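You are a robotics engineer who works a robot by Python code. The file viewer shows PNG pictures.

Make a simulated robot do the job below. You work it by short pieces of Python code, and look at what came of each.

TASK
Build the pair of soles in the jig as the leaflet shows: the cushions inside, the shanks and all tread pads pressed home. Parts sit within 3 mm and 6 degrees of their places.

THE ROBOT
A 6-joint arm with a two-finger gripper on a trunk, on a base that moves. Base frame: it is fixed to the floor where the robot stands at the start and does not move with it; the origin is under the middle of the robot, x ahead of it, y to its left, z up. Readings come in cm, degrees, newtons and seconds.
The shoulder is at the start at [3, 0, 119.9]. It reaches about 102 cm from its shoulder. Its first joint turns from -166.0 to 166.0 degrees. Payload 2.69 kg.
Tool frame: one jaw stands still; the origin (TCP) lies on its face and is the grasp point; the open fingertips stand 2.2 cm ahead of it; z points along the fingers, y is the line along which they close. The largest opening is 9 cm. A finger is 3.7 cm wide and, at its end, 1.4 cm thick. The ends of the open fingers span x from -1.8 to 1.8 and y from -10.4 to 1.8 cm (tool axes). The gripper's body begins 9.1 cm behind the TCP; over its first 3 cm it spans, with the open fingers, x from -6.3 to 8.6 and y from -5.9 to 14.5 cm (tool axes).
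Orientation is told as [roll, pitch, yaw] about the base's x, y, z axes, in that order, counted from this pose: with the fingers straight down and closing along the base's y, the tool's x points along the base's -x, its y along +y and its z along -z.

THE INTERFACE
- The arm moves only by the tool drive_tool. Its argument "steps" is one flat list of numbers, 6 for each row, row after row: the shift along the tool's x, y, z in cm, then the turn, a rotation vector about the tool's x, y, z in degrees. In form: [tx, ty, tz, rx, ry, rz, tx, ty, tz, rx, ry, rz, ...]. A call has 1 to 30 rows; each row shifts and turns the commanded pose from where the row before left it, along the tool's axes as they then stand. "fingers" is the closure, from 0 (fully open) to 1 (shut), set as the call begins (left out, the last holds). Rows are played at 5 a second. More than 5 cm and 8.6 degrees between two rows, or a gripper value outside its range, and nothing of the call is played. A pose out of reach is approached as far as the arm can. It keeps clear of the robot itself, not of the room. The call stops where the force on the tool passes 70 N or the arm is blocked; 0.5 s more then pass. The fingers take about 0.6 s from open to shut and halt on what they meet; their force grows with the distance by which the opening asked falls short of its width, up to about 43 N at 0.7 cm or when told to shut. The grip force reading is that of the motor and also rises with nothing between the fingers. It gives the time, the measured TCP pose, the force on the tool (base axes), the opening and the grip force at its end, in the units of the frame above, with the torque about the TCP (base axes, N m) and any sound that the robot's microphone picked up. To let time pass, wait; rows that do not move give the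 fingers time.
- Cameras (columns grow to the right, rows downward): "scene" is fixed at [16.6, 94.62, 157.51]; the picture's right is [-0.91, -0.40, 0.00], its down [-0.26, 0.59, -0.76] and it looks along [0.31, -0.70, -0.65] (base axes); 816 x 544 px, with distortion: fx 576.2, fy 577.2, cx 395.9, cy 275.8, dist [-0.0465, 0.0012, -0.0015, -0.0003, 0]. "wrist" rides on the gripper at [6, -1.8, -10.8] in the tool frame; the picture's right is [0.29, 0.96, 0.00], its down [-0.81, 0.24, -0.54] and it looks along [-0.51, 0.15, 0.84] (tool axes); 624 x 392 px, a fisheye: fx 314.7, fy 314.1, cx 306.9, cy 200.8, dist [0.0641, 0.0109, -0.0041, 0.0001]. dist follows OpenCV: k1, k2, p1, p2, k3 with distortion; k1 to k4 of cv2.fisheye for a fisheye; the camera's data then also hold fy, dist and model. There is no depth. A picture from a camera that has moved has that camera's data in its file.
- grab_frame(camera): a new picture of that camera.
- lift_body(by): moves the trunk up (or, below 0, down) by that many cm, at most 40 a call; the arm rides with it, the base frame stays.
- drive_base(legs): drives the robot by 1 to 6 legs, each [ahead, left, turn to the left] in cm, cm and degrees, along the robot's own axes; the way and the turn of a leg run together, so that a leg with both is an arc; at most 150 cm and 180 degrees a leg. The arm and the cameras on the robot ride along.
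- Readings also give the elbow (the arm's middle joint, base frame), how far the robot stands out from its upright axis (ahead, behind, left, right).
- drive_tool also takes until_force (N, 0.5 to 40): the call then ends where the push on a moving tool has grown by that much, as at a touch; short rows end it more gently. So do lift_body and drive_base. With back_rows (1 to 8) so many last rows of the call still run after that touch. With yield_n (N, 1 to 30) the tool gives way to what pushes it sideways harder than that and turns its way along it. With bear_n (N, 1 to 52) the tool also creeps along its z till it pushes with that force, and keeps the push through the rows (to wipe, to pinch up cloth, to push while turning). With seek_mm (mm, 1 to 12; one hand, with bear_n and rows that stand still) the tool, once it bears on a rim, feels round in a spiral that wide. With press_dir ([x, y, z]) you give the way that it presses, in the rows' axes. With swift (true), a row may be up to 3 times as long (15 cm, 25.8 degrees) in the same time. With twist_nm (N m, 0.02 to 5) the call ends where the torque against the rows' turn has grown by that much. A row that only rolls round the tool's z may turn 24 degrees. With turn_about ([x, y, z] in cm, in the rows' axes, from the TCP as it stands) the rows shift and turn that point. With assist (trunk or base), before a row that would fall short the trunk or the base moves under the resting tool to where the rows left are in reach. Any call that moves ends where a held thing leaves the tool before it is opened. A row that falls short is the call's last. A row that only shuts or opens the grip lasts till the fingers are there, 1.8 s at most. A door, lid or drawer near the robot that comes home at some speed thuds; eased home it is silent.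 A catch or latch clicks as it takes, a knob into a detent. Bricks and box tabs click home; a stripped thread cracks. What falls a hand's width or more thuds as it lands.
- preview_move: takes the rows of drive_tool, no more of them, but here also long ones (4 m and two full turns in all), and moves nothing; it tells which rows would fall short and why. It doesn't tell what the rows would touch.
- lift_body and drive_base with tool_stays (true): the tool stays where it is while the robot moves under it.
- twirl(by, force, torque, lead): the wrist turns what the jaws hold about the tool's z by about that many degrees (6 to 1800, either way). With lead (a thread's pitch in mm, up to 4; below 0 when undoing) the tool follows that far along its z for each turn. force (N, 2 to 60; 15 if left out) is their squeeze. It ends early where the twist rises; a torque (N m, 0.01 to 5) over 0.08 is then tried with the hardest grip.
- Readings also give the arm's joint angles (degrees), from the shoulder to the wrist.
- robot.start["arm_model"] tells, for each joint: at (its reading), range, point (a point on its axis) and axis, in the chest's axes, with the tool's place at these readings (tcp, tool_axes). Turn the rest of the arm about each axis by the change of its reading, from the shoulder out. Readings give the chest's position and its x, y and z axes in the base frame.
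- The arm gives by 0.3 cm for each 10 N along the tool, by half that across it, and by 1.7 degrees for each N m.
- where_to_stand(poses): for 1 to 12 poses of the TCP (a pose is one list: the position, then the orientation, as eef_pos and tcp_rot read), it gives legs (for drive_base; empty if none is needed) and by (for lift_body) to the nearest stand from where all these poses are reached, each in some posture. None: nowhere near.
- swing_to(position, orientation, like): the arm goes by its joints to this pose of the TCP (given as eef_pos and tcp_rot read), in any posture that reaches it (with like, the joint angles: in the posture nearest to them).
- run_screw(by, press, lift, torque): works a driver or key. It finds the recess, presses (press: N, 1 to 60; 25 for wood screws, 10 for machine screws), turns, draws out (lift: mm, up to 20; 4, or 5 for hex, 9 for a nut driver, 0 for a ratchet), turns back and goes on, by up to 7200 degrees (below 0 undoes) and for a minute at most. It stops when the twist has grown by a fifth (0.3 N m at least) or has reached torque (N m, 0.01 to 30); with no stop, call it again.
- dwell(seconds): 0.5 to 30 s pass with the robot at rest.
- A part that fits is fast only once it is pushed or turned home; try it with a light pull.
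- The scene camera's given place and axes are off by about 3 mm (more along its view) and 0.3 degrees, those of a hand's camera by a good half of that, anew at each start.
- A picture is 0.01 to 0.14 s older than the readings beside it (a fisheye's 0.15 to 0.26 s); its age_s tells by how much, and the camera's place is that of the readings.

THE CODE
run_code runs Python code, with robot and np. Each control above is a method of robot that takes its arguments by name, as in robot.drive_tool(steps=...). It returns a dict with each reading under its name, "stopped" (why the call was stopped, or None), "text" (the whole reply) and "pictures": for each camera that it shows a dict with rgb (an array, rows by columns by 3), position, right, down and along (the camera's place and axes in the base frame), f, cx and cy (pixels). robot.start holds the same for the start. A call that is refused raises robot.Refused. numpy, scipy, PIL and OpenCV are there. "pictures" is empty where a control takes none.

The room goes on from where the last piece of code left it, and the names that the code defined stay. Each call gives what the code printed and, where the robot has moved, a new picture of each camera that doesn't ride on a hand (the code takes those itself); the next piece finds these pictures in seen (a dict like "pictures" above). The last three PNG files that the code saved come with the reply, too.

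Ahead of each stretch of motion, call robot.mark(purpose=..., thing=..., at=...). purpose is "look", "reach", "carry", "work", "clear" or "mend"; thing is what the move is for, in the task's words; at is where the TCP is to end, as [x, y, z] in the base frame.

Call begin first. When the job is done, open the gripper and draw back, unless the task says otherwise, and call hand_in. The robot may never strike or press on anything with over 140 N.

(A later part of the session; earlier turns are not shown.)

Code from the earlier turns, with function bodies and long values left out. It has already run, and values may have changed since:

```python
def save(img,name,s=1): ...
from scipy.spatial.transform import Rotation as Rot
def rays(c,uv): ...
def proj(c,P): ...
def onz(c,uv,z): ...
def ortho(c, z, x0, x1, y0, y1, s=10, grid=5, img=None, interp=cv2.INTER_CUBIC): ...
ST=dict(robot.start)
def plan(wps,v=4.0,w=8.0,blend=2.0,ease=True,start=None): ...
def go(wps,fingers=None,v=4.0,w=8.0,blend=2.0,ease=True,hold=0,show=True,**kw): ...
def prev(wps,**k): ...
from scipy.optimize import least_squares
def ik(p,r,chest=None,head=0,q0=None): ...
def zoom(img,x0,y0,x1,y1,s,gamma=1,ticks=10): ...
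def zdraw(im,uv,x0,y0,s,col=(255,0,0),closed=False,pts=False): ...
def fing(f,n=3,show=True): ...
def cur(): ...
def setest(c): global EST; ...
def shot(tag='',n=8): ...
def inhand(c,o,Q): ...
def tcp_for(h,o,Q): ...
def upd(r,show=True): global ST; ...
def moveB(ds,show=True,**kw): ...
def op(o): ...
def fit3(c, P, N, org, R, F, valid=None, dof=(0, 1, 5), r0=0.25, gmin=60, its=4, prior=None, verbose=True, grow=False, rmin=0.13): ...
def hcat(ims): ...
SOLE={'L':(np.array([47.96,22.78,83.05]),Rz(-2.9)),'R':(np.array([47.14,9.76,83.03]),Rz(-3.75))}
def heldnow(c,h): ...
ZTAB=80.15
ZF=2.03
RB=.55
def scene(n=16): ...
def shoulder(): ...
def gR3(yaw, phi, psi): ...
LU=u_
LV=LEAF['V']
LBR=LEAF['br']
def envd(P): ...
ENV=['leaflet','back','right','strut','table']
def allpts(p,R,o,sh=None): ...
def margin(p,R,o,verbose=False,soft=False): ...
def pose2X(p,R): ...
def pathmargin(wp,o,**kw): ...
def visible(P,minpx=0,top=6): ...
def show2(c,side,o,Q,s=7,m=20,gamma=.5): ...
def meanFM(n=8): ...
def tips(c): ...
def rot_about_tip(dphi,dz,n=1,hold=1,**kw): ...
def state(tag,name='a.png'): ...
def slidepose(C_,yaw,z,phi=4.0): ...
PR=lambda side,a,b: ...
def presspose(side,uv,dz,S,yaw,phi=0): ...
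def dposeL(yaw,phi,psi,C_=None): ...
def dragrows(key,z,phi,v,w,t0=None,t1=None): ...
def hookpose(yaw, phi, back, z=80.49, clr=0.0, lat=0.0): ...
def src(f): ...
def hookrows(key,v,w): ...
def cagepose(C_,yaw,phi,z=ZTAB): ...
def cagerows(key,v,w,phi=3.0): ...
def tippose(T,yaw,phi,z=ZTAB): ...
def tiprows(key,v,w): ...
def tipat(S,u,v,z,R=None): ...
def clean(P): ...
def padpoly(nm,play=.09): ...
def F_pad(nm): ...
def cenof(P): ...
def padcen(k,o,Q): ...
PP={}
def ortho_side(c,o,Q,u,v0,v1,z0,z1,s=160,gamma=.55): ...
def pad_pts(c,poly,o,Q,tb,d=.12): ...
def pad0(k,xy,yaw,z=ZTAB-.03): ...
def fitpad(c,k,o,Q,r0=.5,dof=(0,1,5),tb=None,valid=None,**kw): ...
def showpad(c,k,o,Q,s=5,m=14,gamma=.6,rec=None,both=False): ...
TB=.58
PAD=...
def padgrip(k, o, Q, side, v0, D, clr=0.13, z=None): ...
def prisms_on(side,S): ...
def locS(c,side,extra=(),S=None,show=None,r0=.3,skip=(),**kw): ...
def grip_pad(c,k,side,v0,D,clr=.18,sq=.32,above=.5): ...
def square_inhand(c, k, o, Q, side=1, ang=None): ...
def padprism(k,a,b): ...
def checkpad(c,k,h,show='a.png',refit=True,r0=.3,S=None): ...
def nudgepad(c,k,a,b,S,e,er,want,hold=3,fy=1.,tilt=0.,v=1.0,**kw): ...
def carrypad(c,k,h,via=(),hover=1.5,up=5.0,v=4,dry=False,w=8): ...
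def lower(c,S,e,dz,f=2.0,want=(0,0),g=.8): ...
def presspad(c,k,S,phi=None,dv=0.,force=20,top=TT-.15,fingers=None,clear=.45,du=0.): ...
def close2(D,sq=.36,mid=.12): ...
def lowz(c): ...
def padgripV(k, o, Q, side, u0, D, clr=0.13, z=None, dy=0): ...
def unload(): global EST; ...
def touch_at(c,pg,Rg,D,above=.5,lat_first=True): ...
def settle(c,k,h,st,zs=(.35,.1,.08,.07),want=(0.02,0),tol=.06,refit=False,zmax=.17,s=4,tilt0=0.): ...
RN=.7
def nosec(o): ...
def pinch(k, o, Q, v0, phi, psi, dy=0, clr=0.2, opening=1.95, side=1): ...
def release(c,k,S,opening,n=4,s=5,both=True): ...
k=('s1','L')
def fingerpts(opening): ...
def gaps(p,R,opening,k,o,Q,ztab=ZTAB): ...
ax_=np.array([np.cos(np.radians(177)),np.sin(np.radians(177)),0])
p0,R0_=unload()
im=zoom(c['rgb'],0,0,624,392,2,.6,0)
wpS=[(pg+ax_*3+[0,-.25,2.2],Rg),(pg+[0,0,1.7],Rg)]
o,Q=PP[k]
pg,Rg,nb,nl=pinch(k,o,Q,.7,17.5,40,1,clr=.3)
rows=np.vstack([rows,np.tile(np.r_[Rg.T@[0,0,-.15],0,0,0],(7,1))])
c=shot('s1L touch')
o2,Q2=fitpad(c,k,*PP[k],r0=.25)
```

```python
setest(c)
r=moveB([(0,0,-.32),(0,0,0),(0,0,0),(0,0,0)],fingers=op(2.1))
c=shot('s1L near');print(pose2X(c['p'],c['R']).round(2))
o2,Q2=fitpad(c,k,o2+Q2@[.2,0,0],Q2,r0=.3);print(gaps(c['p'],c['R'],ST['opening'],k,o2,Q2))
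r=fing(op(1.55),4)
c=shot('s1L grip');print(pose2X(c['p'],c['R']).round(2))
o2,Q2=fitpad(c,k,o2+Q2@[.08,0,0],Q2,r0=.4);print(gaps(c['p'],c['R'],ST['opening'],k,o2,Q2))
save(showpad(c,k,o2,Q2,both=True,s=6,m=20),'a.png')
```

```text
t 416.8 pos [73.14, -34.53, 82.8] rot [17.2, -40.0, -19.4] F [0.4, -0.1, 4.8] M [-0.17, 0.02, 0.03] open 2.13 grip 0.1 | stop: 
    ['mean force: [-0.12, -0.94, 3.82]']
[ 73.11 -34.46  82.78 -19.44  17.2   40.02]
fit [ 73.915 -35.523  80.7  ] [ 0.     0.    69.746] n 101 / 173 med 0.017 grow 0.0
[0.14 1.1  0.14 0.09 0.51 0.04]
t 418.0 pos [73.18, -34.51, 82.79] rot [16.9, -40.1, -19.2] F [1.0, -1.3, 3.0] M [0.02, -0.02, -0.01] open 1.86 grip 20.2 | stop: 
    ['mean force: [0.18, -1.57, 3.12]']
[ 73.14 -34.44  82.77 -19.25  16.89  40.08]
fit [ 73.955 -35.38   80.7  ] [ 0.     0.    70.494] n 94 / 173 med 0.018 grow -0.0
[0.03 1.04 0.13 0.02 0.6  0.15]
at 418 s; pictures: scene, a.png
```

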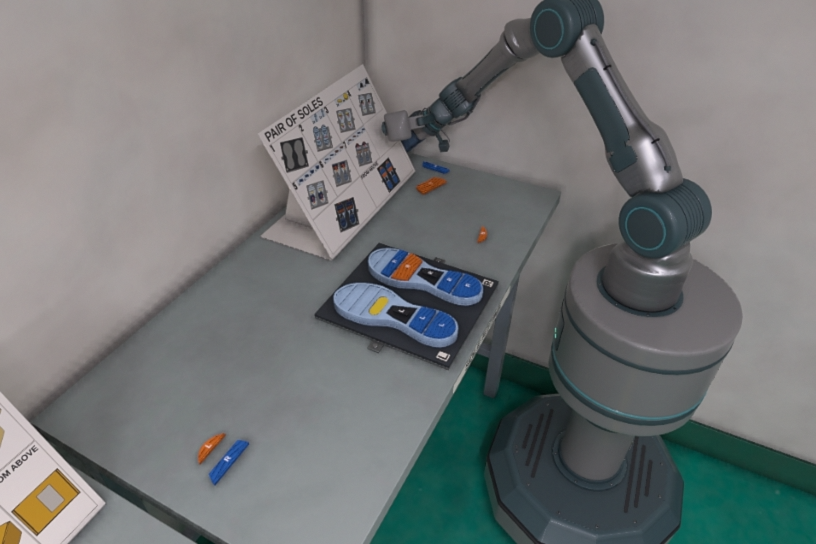

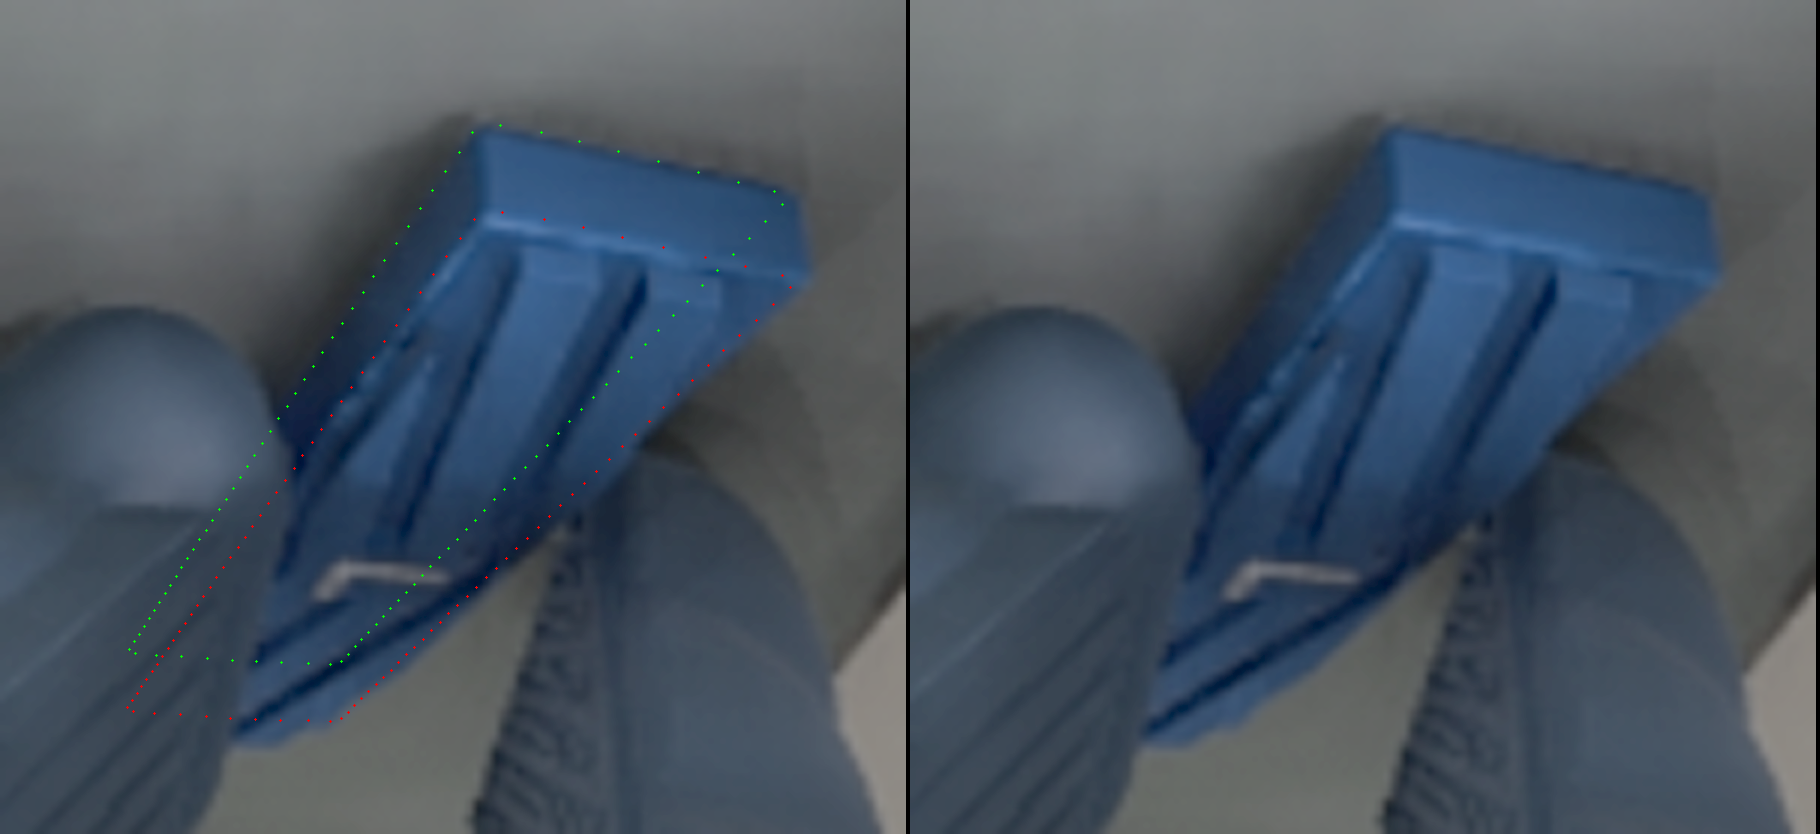

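```python
for kk in PAD:
    P=PAD[kk];print(kk,'u',P[:,0].min().round(2),P[:,0].max().round(2),'v',P[:,1].min().round(2),P[:,1].max().round(2),'cen',np.round(cenof(P),2))
print(PP.keys());print(SOLE)
print(ST['text'])
print('ZF',ZF,'ZTAB',ZTAB,'RN',RN,'RB',RB,'ENV',ENV)
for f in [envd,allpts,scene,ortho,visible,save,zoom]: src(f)
sc=robot.grab_frame(camera='scene')
print(sc.keys())
```

```text
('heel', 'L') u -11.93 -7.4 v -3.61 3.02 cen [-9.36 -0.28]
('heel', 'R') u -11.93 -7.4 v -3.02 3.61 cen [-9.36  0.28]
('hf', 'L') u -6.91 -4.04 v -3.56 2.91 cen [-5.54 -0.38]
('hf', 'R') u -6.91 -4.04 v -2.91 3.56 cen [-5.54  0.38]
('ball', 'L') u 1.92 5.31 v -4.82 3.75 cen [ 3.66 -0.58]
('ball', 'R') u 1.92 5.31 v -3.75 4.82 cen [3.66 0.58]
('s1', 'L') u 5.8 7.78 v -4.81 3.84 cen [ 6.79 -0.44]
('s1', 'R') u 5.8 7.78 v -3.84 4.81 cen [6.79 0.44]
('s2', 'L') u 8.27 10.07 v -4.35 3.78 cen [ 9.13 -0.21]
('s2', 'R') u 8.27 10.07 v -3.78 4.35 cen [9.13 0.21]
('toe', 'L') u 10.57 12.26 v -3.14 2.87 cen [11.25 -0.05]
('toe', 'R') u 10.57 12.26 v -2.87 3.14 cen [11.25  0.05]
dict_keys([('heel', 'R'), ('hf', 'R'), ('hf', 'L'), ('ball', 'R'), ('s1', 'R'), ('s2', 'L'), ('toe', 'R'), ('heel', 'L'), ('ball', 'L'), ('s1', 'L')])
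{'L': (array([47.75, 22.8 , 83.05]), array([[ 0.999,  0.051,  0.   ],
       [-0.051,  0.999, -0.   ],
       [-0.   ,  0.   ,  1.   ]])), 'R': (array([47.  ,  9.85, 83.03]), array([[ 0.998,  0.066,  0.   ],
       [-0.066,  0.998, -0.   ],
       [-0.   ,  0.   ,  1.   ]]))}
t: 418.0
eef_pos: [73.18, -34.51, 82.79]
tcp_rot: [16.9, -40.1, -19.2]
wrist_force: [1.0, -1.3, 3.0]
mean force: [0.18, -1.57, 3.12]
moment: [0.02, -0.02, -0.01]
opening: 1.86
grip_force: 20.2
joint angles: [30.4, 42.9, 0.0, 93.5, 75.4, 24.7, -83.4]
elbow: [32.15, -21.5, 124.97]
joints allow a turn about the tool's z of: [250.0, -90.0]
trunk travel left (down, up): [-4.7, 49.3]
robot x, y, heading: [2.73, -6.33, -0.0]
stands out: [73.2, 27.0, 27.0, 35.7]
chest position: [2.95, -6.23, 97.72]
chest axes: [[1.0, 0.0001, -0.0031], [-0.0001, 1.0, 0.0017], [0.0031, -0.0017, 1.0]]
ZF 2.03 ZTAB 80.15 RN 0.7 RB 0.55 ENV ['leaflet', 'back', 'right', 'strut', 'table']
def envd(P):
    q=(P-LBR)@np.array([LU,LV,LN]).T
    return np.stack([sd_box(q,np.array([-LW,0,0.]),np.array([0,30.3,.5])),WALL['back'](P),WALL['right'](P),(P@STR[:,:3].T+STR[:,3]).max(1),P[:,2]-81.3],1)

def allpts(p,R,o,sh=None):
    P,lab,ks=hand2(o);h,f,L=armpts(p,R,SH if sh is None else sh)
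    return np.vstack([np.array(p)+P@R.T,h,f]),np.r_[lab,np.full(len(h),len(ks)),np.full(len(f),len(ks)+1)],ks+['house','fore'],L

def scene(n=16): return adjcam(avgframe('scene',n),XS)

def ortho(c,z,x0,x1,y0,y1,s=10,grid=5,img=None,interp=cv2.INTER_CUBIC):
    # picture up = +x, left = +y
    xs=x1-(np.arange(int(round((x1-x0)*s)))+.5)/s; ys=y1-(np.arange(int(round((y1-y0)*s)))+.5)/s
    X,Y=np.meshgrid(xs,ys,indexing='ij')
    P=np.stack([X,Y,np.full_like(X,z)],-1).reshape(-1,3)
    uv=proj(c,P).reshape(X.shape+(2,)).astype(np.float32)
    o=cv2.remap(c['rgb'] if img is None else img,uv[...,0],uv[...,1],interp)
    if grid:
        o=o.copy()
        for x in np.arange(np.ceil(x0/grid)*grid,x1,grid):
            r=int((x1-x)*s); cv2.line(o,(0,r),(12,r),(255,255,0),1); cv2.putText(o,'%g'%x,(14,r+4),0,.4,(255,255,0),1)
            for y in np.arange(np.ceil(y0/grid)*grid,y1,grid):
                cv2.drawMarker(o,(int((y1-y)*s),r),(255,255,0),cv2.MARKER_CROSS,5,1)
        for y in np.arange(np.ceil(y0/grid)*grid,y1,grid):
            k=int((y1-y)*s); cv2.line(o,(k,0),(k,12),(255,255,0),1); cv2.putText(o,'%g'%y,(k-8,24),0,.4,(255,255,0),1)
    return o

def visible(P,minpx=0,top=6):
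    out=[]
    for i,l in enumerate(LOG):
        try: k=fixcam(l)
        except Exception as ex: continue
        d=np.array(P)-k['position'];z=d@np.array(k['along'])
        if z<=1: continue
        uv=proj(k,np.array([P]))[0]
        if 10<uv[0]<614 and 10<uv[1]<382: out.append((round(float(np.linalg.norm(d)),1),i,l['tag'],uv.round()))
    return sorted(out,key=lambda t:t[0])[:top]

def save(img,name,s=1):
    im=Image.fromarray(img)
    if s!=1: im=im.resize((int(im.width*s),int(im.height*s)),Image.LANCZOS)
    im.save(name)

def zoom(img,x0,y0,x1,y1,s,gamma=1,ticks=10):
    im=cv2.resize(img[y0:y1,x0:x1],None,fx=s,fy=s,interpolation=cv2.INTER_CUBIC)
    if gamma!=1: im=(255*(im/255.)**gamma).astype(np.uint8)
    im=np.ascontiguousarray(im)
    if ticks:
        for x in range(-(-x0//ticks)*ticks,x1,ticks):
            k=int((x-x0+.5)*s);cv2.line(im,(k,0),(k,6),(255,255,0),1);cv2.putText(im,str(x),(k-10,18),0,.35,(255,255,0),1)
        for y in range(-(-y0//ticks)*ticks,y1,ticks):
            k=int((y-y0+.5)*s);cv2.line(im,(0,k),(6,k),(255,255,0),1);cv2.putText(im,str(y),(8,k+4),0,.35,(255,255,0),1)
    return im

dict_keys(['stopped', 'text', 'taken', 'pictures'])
at 418 s; pictures: none, as the robot has not moved
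```

```python
sc=scene(8);save(sc['rgb'],'s.png',2)
save(c['rgb'],'w.png',2)
save(showpad(c,k,o2,Q2,both=True,m=40,s=3),'a.png')
h=inhand(c,o2,Q2);print(h)
print(cur(),pg,ax_)
```

```text
(array([ 0.868, -7.663, -0.267]), array([[-0.003,  0.765, -0.644],
       [ 0.956,  0.191,  0.222],
       [ 0.293, -0.615, -0.732]]))
(array([ 73.144, -34.441,  82.767]), array([[-0.722,  0.139,  0.677],
       [ 0.252,  0.965,  0.071],
       [-0.644,  0.222, -0.732]])) [ 73.044 -34.467  82.629] [-0.999  0.052  0.   ]
at 418 s; pictures: s.png, w.png, a.png
```

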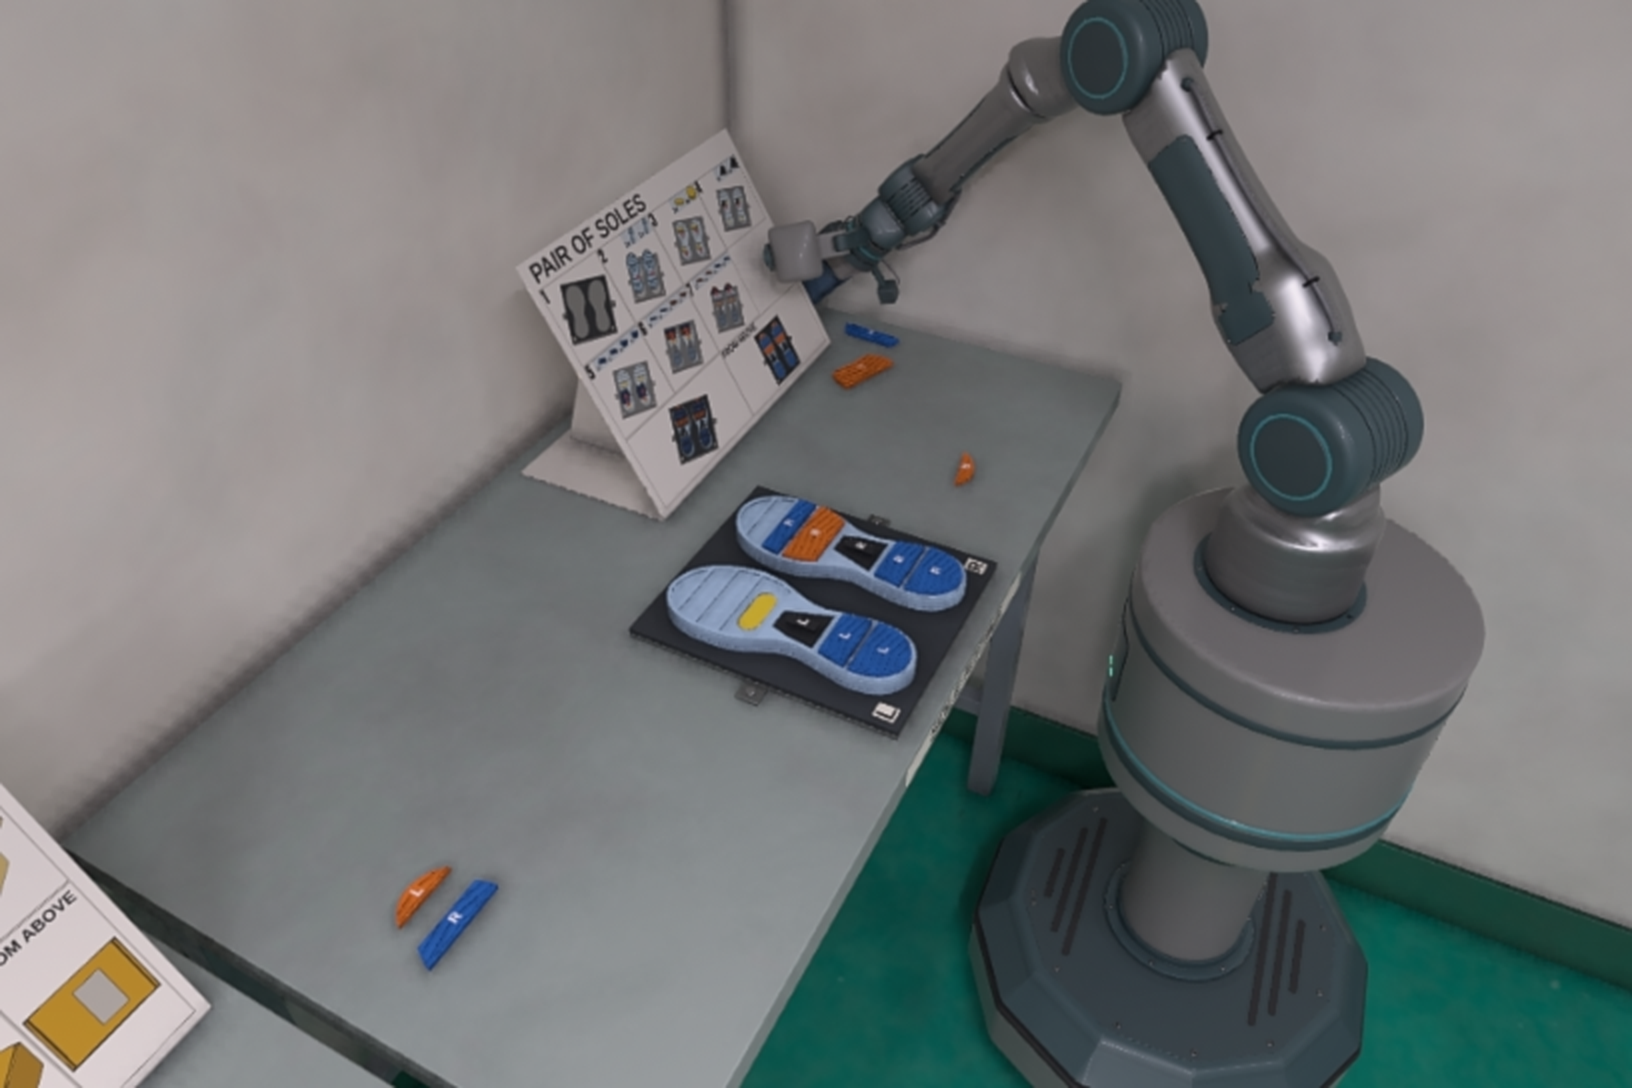

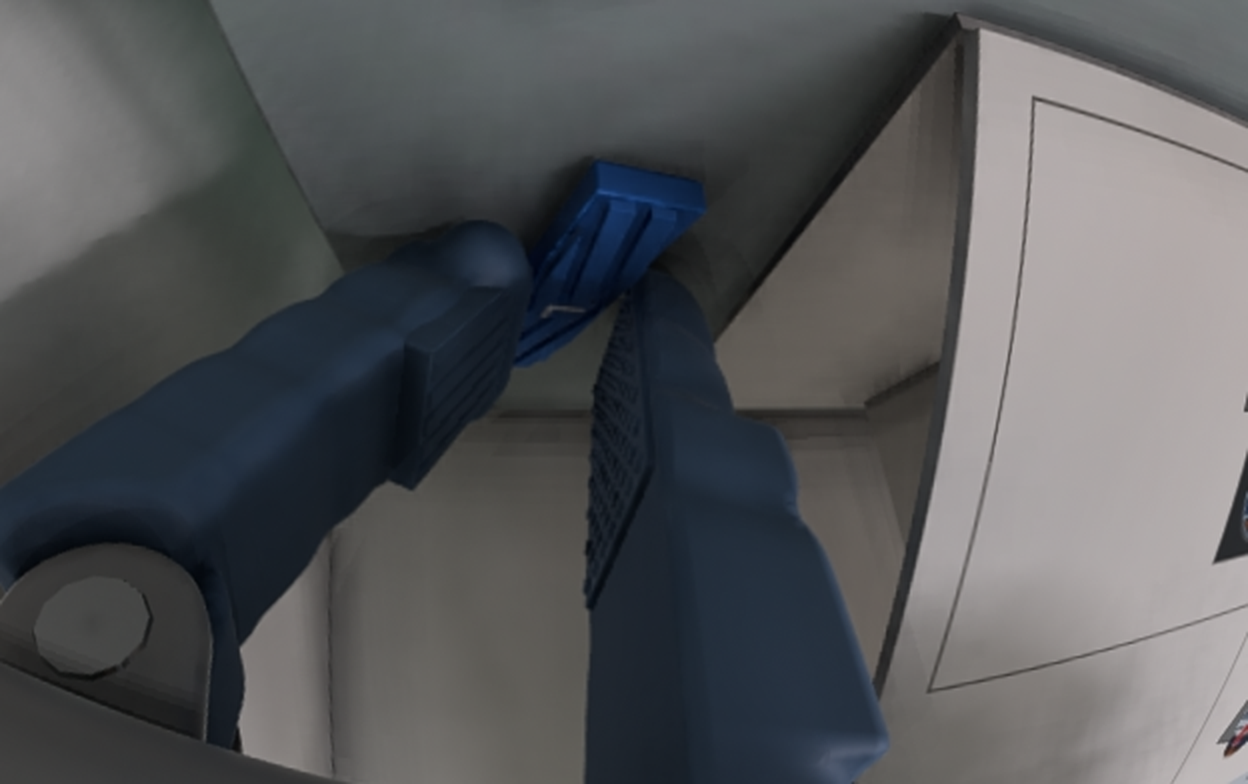

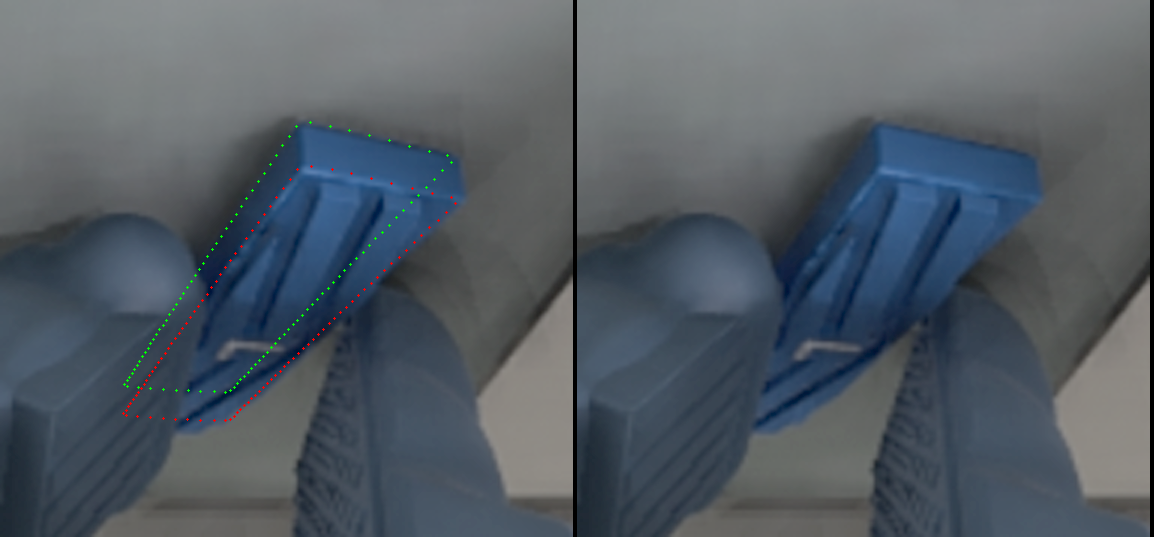

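```python
setest(c);p0,R0_=cur();SH=shoulder()
wp=[(p0+[0,-.08,1.0],R0_),(pg+ax_*1.0+[0,-.2,2.1],R0_),(pg+ax_*3+[0,-.25,2.3],R0_)]
print(pathmargin(wp,1.86,v=1.2,blend=.4))
SOLE['L']=(np.array([47.9,22.95,83.05]),SOLE['L'][1])
robot.mark(purpose='carry',thing='L first strip tread pad',at=[54.,23.,86.])
r=go(wp,v=1.2,blend=.4,hold=3)
c1=shot('s1L lifted');a,b=heldnow(c1,h)
save(showpad(c1,k,a,b,both=True,m=40,s=3),'a.png')
```

```text
[1.2 1.1 1.1 1.3 1.4 1.5]
t 419.9 pos [70.0, -34.59, 84.74] rot [17.1, -39.9, -19.3] F [0.3, -0.5, 0.1] M [-0.01, -0.01, 0.02] open 1.77 grip 17.3 | stop: 
    ['mean force: [0.35, -0.22, -0.17]']
at 420 s; pictures: scene, a.png
```

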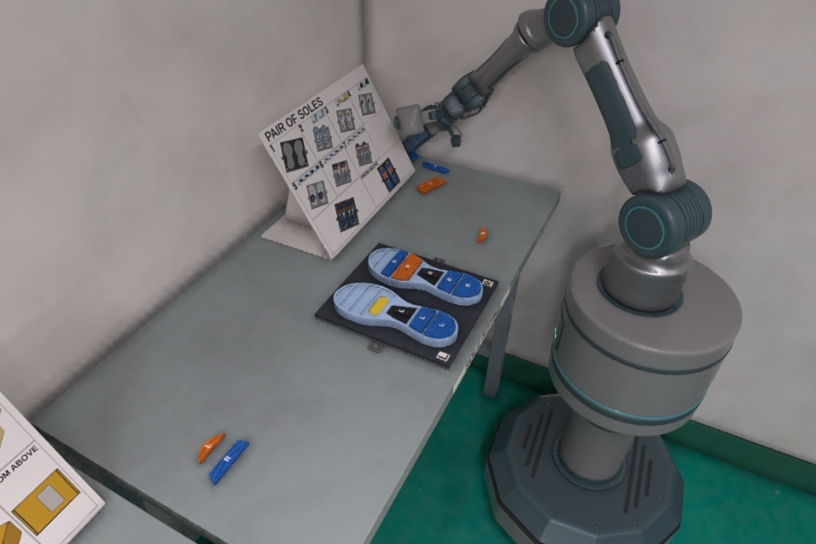

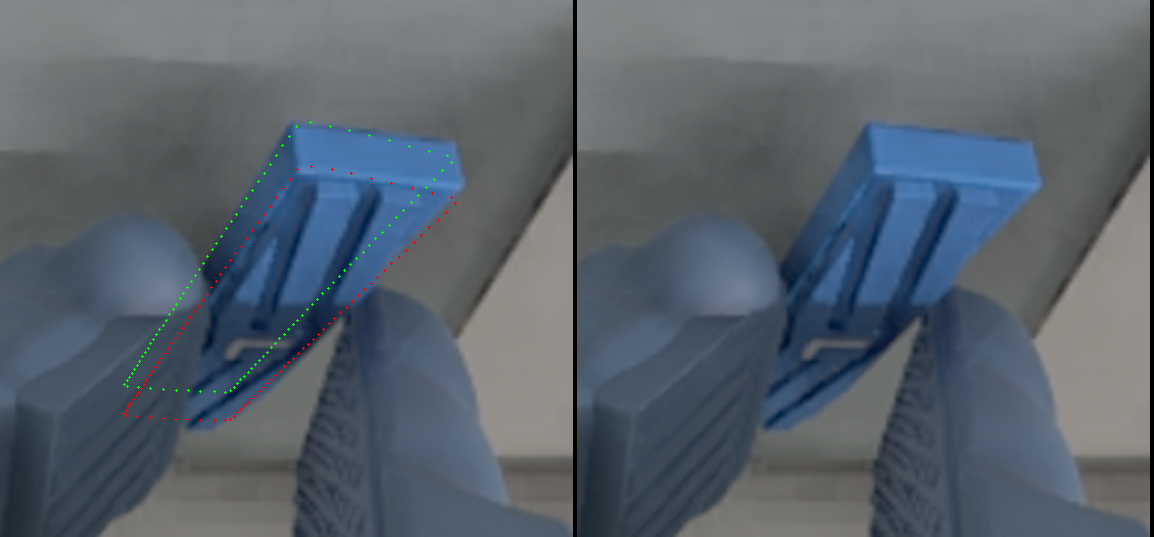

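```python
c2=shot('s1L lifted b',16)
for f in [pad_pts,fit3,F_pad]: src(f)
save(hcat([zoom(c['rgb'],250,65,370,200,7,.6),zoom(c2['rgb'],250,65,370,200,7,.6)]),'a.png')
```

```text
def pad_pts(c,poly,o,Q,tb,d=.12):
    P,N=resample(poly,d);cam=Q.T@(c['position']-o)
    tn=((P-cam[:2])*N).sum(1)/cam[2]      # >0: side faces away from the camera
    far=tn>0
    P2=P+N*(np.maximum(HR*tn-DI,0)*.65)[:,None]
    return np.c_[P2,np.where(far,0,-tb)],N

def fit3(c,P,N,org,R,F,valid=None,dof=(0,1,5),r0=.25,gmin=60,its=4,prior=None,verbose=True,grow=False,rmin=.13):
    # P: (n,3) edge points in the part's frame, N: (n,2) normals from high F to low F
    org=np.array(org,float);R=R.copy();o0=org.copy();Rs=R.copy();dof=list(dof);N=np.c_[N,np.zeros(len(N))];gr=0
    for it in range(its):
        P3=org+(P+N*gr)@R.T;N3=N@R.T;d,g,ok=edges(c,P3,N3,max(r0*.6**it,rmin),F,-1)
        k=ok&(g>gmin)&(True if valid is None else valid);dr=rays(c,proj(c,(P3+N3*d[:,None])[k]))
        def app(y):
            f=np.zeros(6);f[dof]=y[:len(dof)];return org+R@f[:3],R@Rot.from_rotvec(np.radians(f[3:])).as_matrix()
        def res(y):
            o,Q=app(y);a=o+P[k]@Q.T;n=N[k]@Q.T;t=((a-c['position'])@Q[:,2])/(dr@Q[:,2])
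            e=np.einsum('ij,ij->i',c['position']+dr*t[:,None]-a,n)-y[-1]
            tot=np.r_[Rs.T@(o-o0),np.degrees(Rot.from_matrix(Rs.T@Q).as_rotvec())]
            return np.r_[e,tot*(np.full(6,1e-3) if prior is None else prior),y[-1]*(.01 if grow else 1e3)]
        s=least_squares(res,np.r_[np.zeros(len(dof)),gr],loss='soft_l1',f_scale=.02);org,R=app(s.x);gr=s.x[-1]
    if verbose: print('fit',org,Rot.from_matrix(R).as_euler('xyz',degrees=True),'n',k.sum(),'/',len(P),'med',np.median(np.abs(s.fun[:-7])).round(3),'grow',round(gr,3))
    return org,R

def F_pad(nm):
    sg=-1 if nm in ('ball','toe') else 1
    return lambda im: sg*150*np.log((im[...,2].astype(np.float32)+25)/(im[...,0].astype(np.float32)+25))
at 420 s; pictures: a.png
```

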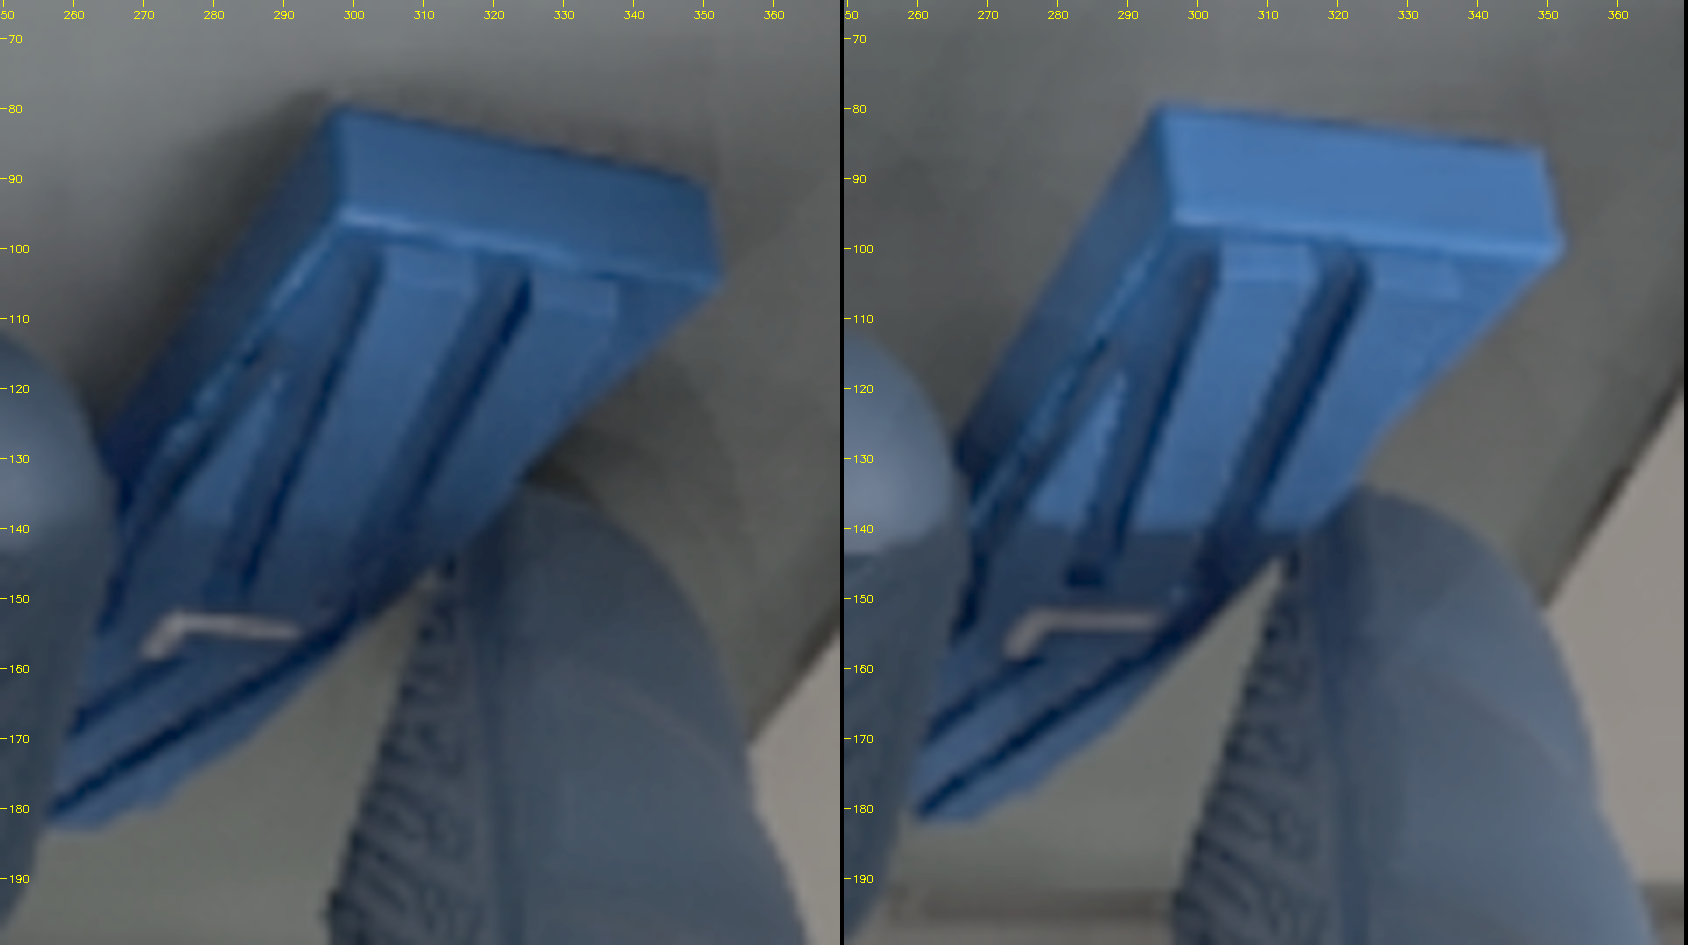

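```python
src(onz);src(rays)
def zp(X,Y,x0=250,y0=65,s=7,off=0): return ((X-off)/s+x0-.5,Y/s+y0-.5)
A_=[zp(*q) for q in [(333,102),(708,184),(343,218),(722,283),(175,622),(303,634),(148,658),(88,826),(388,245),(617,290)]]
B_=[zp(*q,off=844) for q in [(1160,100),(1545,150),(1177,218),(1564,252),(1037,620),(1160,622),(1012,657),(957,824),(1222,243),(1460,270)]]
hz=np.array([-TB,-TB,0,0,.24,.24,.24,.24,0,0])
dr=rays(c,np.array(A_));t=(o2[2]+hz-c['position'][2])/dr[:,2];W=c['position']+dr*t[:,None];Lp=(W-o2)@Q2
print(Lp.round(2))
a,b=heldnow(c2,h);ce=np.r_[cenof(PAD[k]),0]
def app(y): 
    Qn=b@Rot.from_rotvec(np.radians(y[3:])).as_matrix();return a+b@(ce+y[:3])-Qn@ce,Qn
def res(y):
    o,Q=app(y);return (proj(c2,o+Lp@Q.T)-np.array(B_)).ravel()
s_=least_squares(res,np.zeros(6));print(s_.x.round(2),np.abs(s_.fun).max())
print(PAD[k].round(2))
```

```text
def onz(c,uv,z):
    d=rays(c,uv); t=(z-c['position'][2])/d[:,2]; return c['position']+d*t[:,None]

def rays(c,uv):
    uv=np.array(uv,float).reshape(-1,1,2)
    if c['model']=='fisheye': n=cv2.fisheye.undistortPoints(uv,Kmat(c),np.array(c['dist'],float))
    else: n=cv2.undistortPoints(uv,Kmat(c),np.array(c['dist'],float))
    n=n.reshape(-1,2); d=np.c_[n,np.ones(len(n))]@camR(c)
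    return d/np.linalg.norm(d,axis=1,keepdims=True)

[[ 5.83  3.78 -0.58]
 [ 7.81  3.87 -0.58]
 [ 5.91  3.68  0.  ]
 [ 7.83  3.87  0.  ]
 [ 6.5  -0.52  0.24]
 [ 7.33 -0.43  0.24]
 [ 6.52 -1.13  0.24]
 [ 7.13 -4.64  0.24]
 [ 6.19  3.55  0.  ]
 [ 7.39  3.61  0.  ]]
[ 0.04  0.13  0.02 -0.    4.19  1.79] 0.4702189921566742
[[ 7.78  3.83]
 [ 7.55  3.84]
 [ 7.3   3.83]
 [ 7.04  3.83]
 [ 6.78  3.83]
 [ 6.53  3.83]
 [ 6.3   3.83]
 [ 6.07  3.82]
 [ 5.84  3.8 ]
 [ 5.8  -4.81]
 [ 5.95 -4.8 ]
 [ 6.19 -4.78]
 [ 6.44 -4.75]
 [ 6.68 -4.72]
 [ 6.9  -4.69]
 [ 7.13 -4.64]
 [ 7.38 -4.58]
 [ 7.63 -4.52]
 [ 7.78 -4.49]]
at 420 s; pictures: none, as the robot has not moved
```

```python
a,b=app(s_.x);h=inhand(c2,a,b)
def pathmargin2(wp,o,k,h,**kw):
    rows=plan(wp,**kw);pp,RR=cur();mm=[];P=np.r_[np.c_[PAD[k],np.zeros(len(PAD[k]))],np.c_[PAD[k],np.full(len(PAD[k]),-TB)]]
    for w_ in rows:
        pp=pp+RR@w_[:3];RR=RR@Rot.from_rotvec(w_[3:],degrees=True).as_matrix()
        W=pp+(h[0]+P@h[1].T)@RR.T
        mm.append((margin(pp,RR,o),envd(W)[:,:4].min(),W[:,2].min()))
    return np.round(mm,1).T
setest(c2);p0,R0_=cur();S=SOLE['L']
pT,RT=tcp_for(h,S[0]+[0,0,TB+1.5],S[1]);print(pose2X(pT,RT).round(1))
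X0=pose2X(p0,R0_)
wp=[(pg+ax_*9+[0,-.3,2.9],R0_),(pg+ax_*14+[0,-.2,3.9],R0_),([55.5,-27,89],gR3(-30,18,40)),([52.5,-5,91],gR3(-68,20,40)),([pT[0],pT[1]-5,90],RT),(pT+[0,0,1.5],RT),(pT,RT)]
print(pathmargin2(wp,1.8,k,h,v=3,w=7,blend=1.5));prev(wp,v=3,w=7,blend=1.5)
print(robot.preview_move(steps=[float(x) for x in plan(wp,v=4.5,w=8.5,blend=1.5)[:30].ravel()])['text'])
```

```text
[ 55.2  23.1  87.2 -98.   22.4  39.9]
[[ 1.7  1.7  1.7  1.8  3.   5.7  8.4  9.   9.   9.   9.   9.   9.   9.   9.   9.   9.   9.   9.   9.   9.   9.   9.   9.   8.3  7.4]
 [ 2.5  3.4  4.8  4.6  4.7  5.   6.5  7.6  8.4  9.1  9.9 10.8 11.6 12.5 13.2 13.4 13.4 13.4 13.4 13.4 13.5 13.5 13.5 13.9 14.2 13.9]
 [82.2 82.5 82.9 83.5 84.2 85.1 86.  86.5 86.7 87.  87.3 87.5 87.8 88.1 88.3 88.2 88.1 87.9 87.8 87.7 87.6 87.5 87.2 86.6 85.5 84.6]]
26 would fall short: row 10, 11, 12, 13, 14, 15, 16, 17, 18, 19, 20, 21, 22, 23, 24, 25 (row 10: joint 4 at its end (1 is at the shoulder); short by 0.9 cm and 2.0 degrees; another posture of the arm reaches the last pose; with assist the robot looks for a place from which the rows are in reach)
would fall short: row 7, 8, 9, 10, 11, 12, 13, 14, 15, 16, 17 (row 7: joint 4 at its end (1 is at the shoulder); short by 1.0 cm and 2.0 degrees; another posture of the arm reaches the last pose; with assist the robot looks for a place from which the rows are in reach)
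at 420 s; pictures: scene
```

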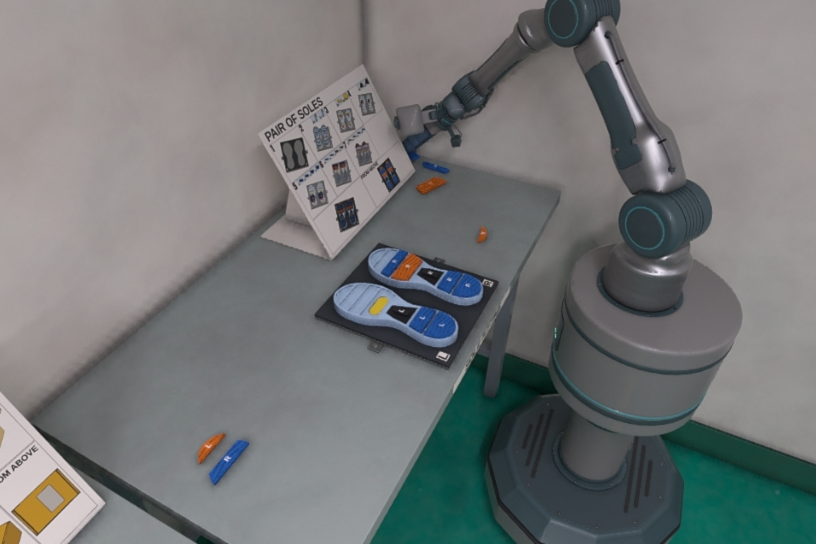

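```python
def jpath(wp,**kw):
    rows=plan(wp,**kw);pp,RR=cur();q=np.array(ST['joint angles']) if 'joint angles' in ST else None;out=[]
    if q is None: q=np.array(eval([l for l in ST['text'].split('\n') if l.startswith('joint angles')][0].split(':')[1]))
    for w_ in rows:
        pp=pp+RR@w_[:3];RR=RR@Rot.from_rotvec(w_[3:],degrees=True).as_matrix()
        q,e=ik(pp,RR,q0=q);out.append(np.r_[pp,q[[0,1,3,4,5,6]],e])
    return np.round(out,1)
np.set_printoptions(linewidth=200,suppress=True)
wp=[(pg+ax_*9+[0,-.3,2.9],R0_),(pg+ax_*14+[0,-.2,3.9],gR3(-19.3,17,37)),([55.5,-26,90],gR3(-28,14,22)),([53.5,-5,92],gR3(-65,14,20)),([pT[0],pT[1]-5,90.5],gR3(-95,21,37)),(pT+[0,0,1.5],RT),(pT,RT)]
print(jpath(wp,v=3.2,w=7,blend=1.5));print(pathmargin2(wp,1.8,k,h,v=3.2,w=7,blend=1.5));prev(wp,v=3.2,w=7,blend=1.5)
```

```text
[[ 69.  -34.6  84.9  32.7  37.8 100.2  76.8  26.  -86.7   0. ]
 [ 66.1 -34.4  85.3  34.2  34.9 105.2  80.3  26.5 -91.9   0. ]
 [ 62.9 -34.2  85.8  35.9  31.7 110.   80.9  27.3 -94.2   0. ]
 [ 59.9 -33.9  86.4  37.5  28.5 113.7  77.   28.  -91.5   0. ]
 [ 58.1 -31.9  87.4  35.6  24.6 116.3  67.2  25.8 -77.8   0. ]
 [ 56.9 -29.2  88.6  32.2  20.8 117.8  51.8  24.3 -56.3   0. ]
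 [ 55.8 -26.5  89.7  28.6  17.6 118.8  36.5  25.3 -34.6   0. ]
 [ 55.3 -23.4  90.2  24.2  14.9 121.4  28.9  22.9 -19.    0. ]
 [ 55.  -20.3  90.5  19.1  12.6 124.1  19.9  19.8  -1.    0. ]
 [ 54.7 -17.1  90.8  13.7  10.8 126.    6.8  18.2  21.5   0. ]
 [ 54.4 -13.9  91.1   8.    9.6 127.   -7.8  18.8  45.6   0. ]
 [ 54.1 -10.8  91.4   2.1   8.9 127.3 -19.7  21.3  67.2   0. ]
 [ 53.8  -7.6  91.7  -3.7   8.7 126.8 -27.2  25.2  84.4   0. ]
 [ 53.6  -4.5  91.9  -9.6   9.4 125.6 -32.6  29.6  99.    0. ]
 [ 53.8  -1.3  91.8 -15.8  11.2 124.2 -39.5  33.8 113.5   0. ]
 [ 54.    1.9  91.6 -21.6  13.8 121.8 -43.7  38.9 124.8   0. ]
 [ 54.2   5.   91.3 -26.8  16.9 118.5 -45.6  44.4 133.4   0. ]
 [ 54.5   8.2  91.1 -31.4  20.4 114.4 -46.   50.2 140.1   0. ]
 [ 54.7  11.4  90.9 -35.5  24.3 109.5 -45.6  56.2 145.4   0. ]
 [ 54.9  14.5  90.7 -38.9  28.6 103.9 -44.7  62.3 149.6   0. ]
 [ 55.1  17.7  90.5 -41.9  33.1  97.6 -43.6  68.4 152.9   0. ]
 [ 55.2  20.7  89.5 -44.5  37.5  91.9 -42.9  72.9 154.8   0. ]
 [ 55.2  23.   88.2 -46.2  41.4  87.8 -42.4  75.6 156.2   0. ]
 [ 55.2  23.1  87.2 -46.3  42.3  87.8 -42.6  75.  157.    0. ]]
[[ 1.7  1.7  1.7  1.8  3.8  6.6  9.   9.   9.   9.   9.   9.   9.   9.   9.   9.   9.   9.   9.   9.   9.   9.   8.4  7.4]
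 [ 2.5  3.6  4.6  4.7  4.6  5.6  7.5  8.5  9.2  9.9 10.7 11.5 12.3 12.9 13.  13.  13.1 13.2 13.3 13.4 13.5 13.8 14.2 13.9]
 [82.2 82.6 83.  83.5 84.1 84.9 85.7 86.1 86.4 86.7 86.9 87.2 87.5 87.7 87.7 87.7 87.6 87.6 87.6 87.6 87.5 86.8 85.5 84.6]]
24 every row is in reach
at 420 s; pictures: scene
```

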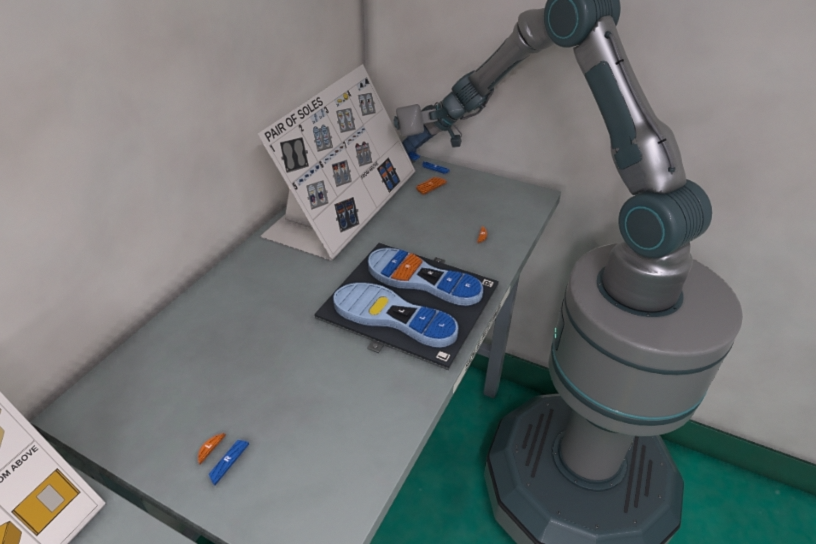

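```python
setest(c2)
robot.mark(purpose='carry',thing='L first strip tread pad',at=[float(x) for x in (pT-[0,0,1.5]).round(1)])
rows=plan(wp,v=2.9,w=7,blend=1.5);print(len(rows))
r=upd(robot.drive_tool(steps=[float(x) for x in rows[:5].ravel()]))
if r['opening']>1.72 and not r['stopped']:
    r=upd(robot.drive_tool(steps=[float(x) for x in np.vstack([rows[5:],np.zeros((4,6))]).ravel()]))
c=shot('s1L hover');a,b=heldnow(c,h)
save(c['rgb'],'w.png',2);save(showpad(c,k,a,b,both=True,m=40,s=3,rec=SOLE['L']),'a.png')
```

```text
27
t 421.4 pos [58.91, -33.25, 86.74] rot [17.0, -35.5, -20.1] F [-0.4, 0.5, -0.5] M [0.02, -0.01, -0.04] open 1.77 grip 16.7 | stop: 
t 427.4 pos [55.04, 22.98, 87.25] rot [22.6, -39.5, -97.7] F [0.7, 0.4, 0.2] M [0.03, -0.02, -0.02] open 1.77 grip 16.2 | stop: 
    ['mean force: [0.04, 0.09, -0.18]']
at 427 s; pictures: scene, w.png, a.png
```

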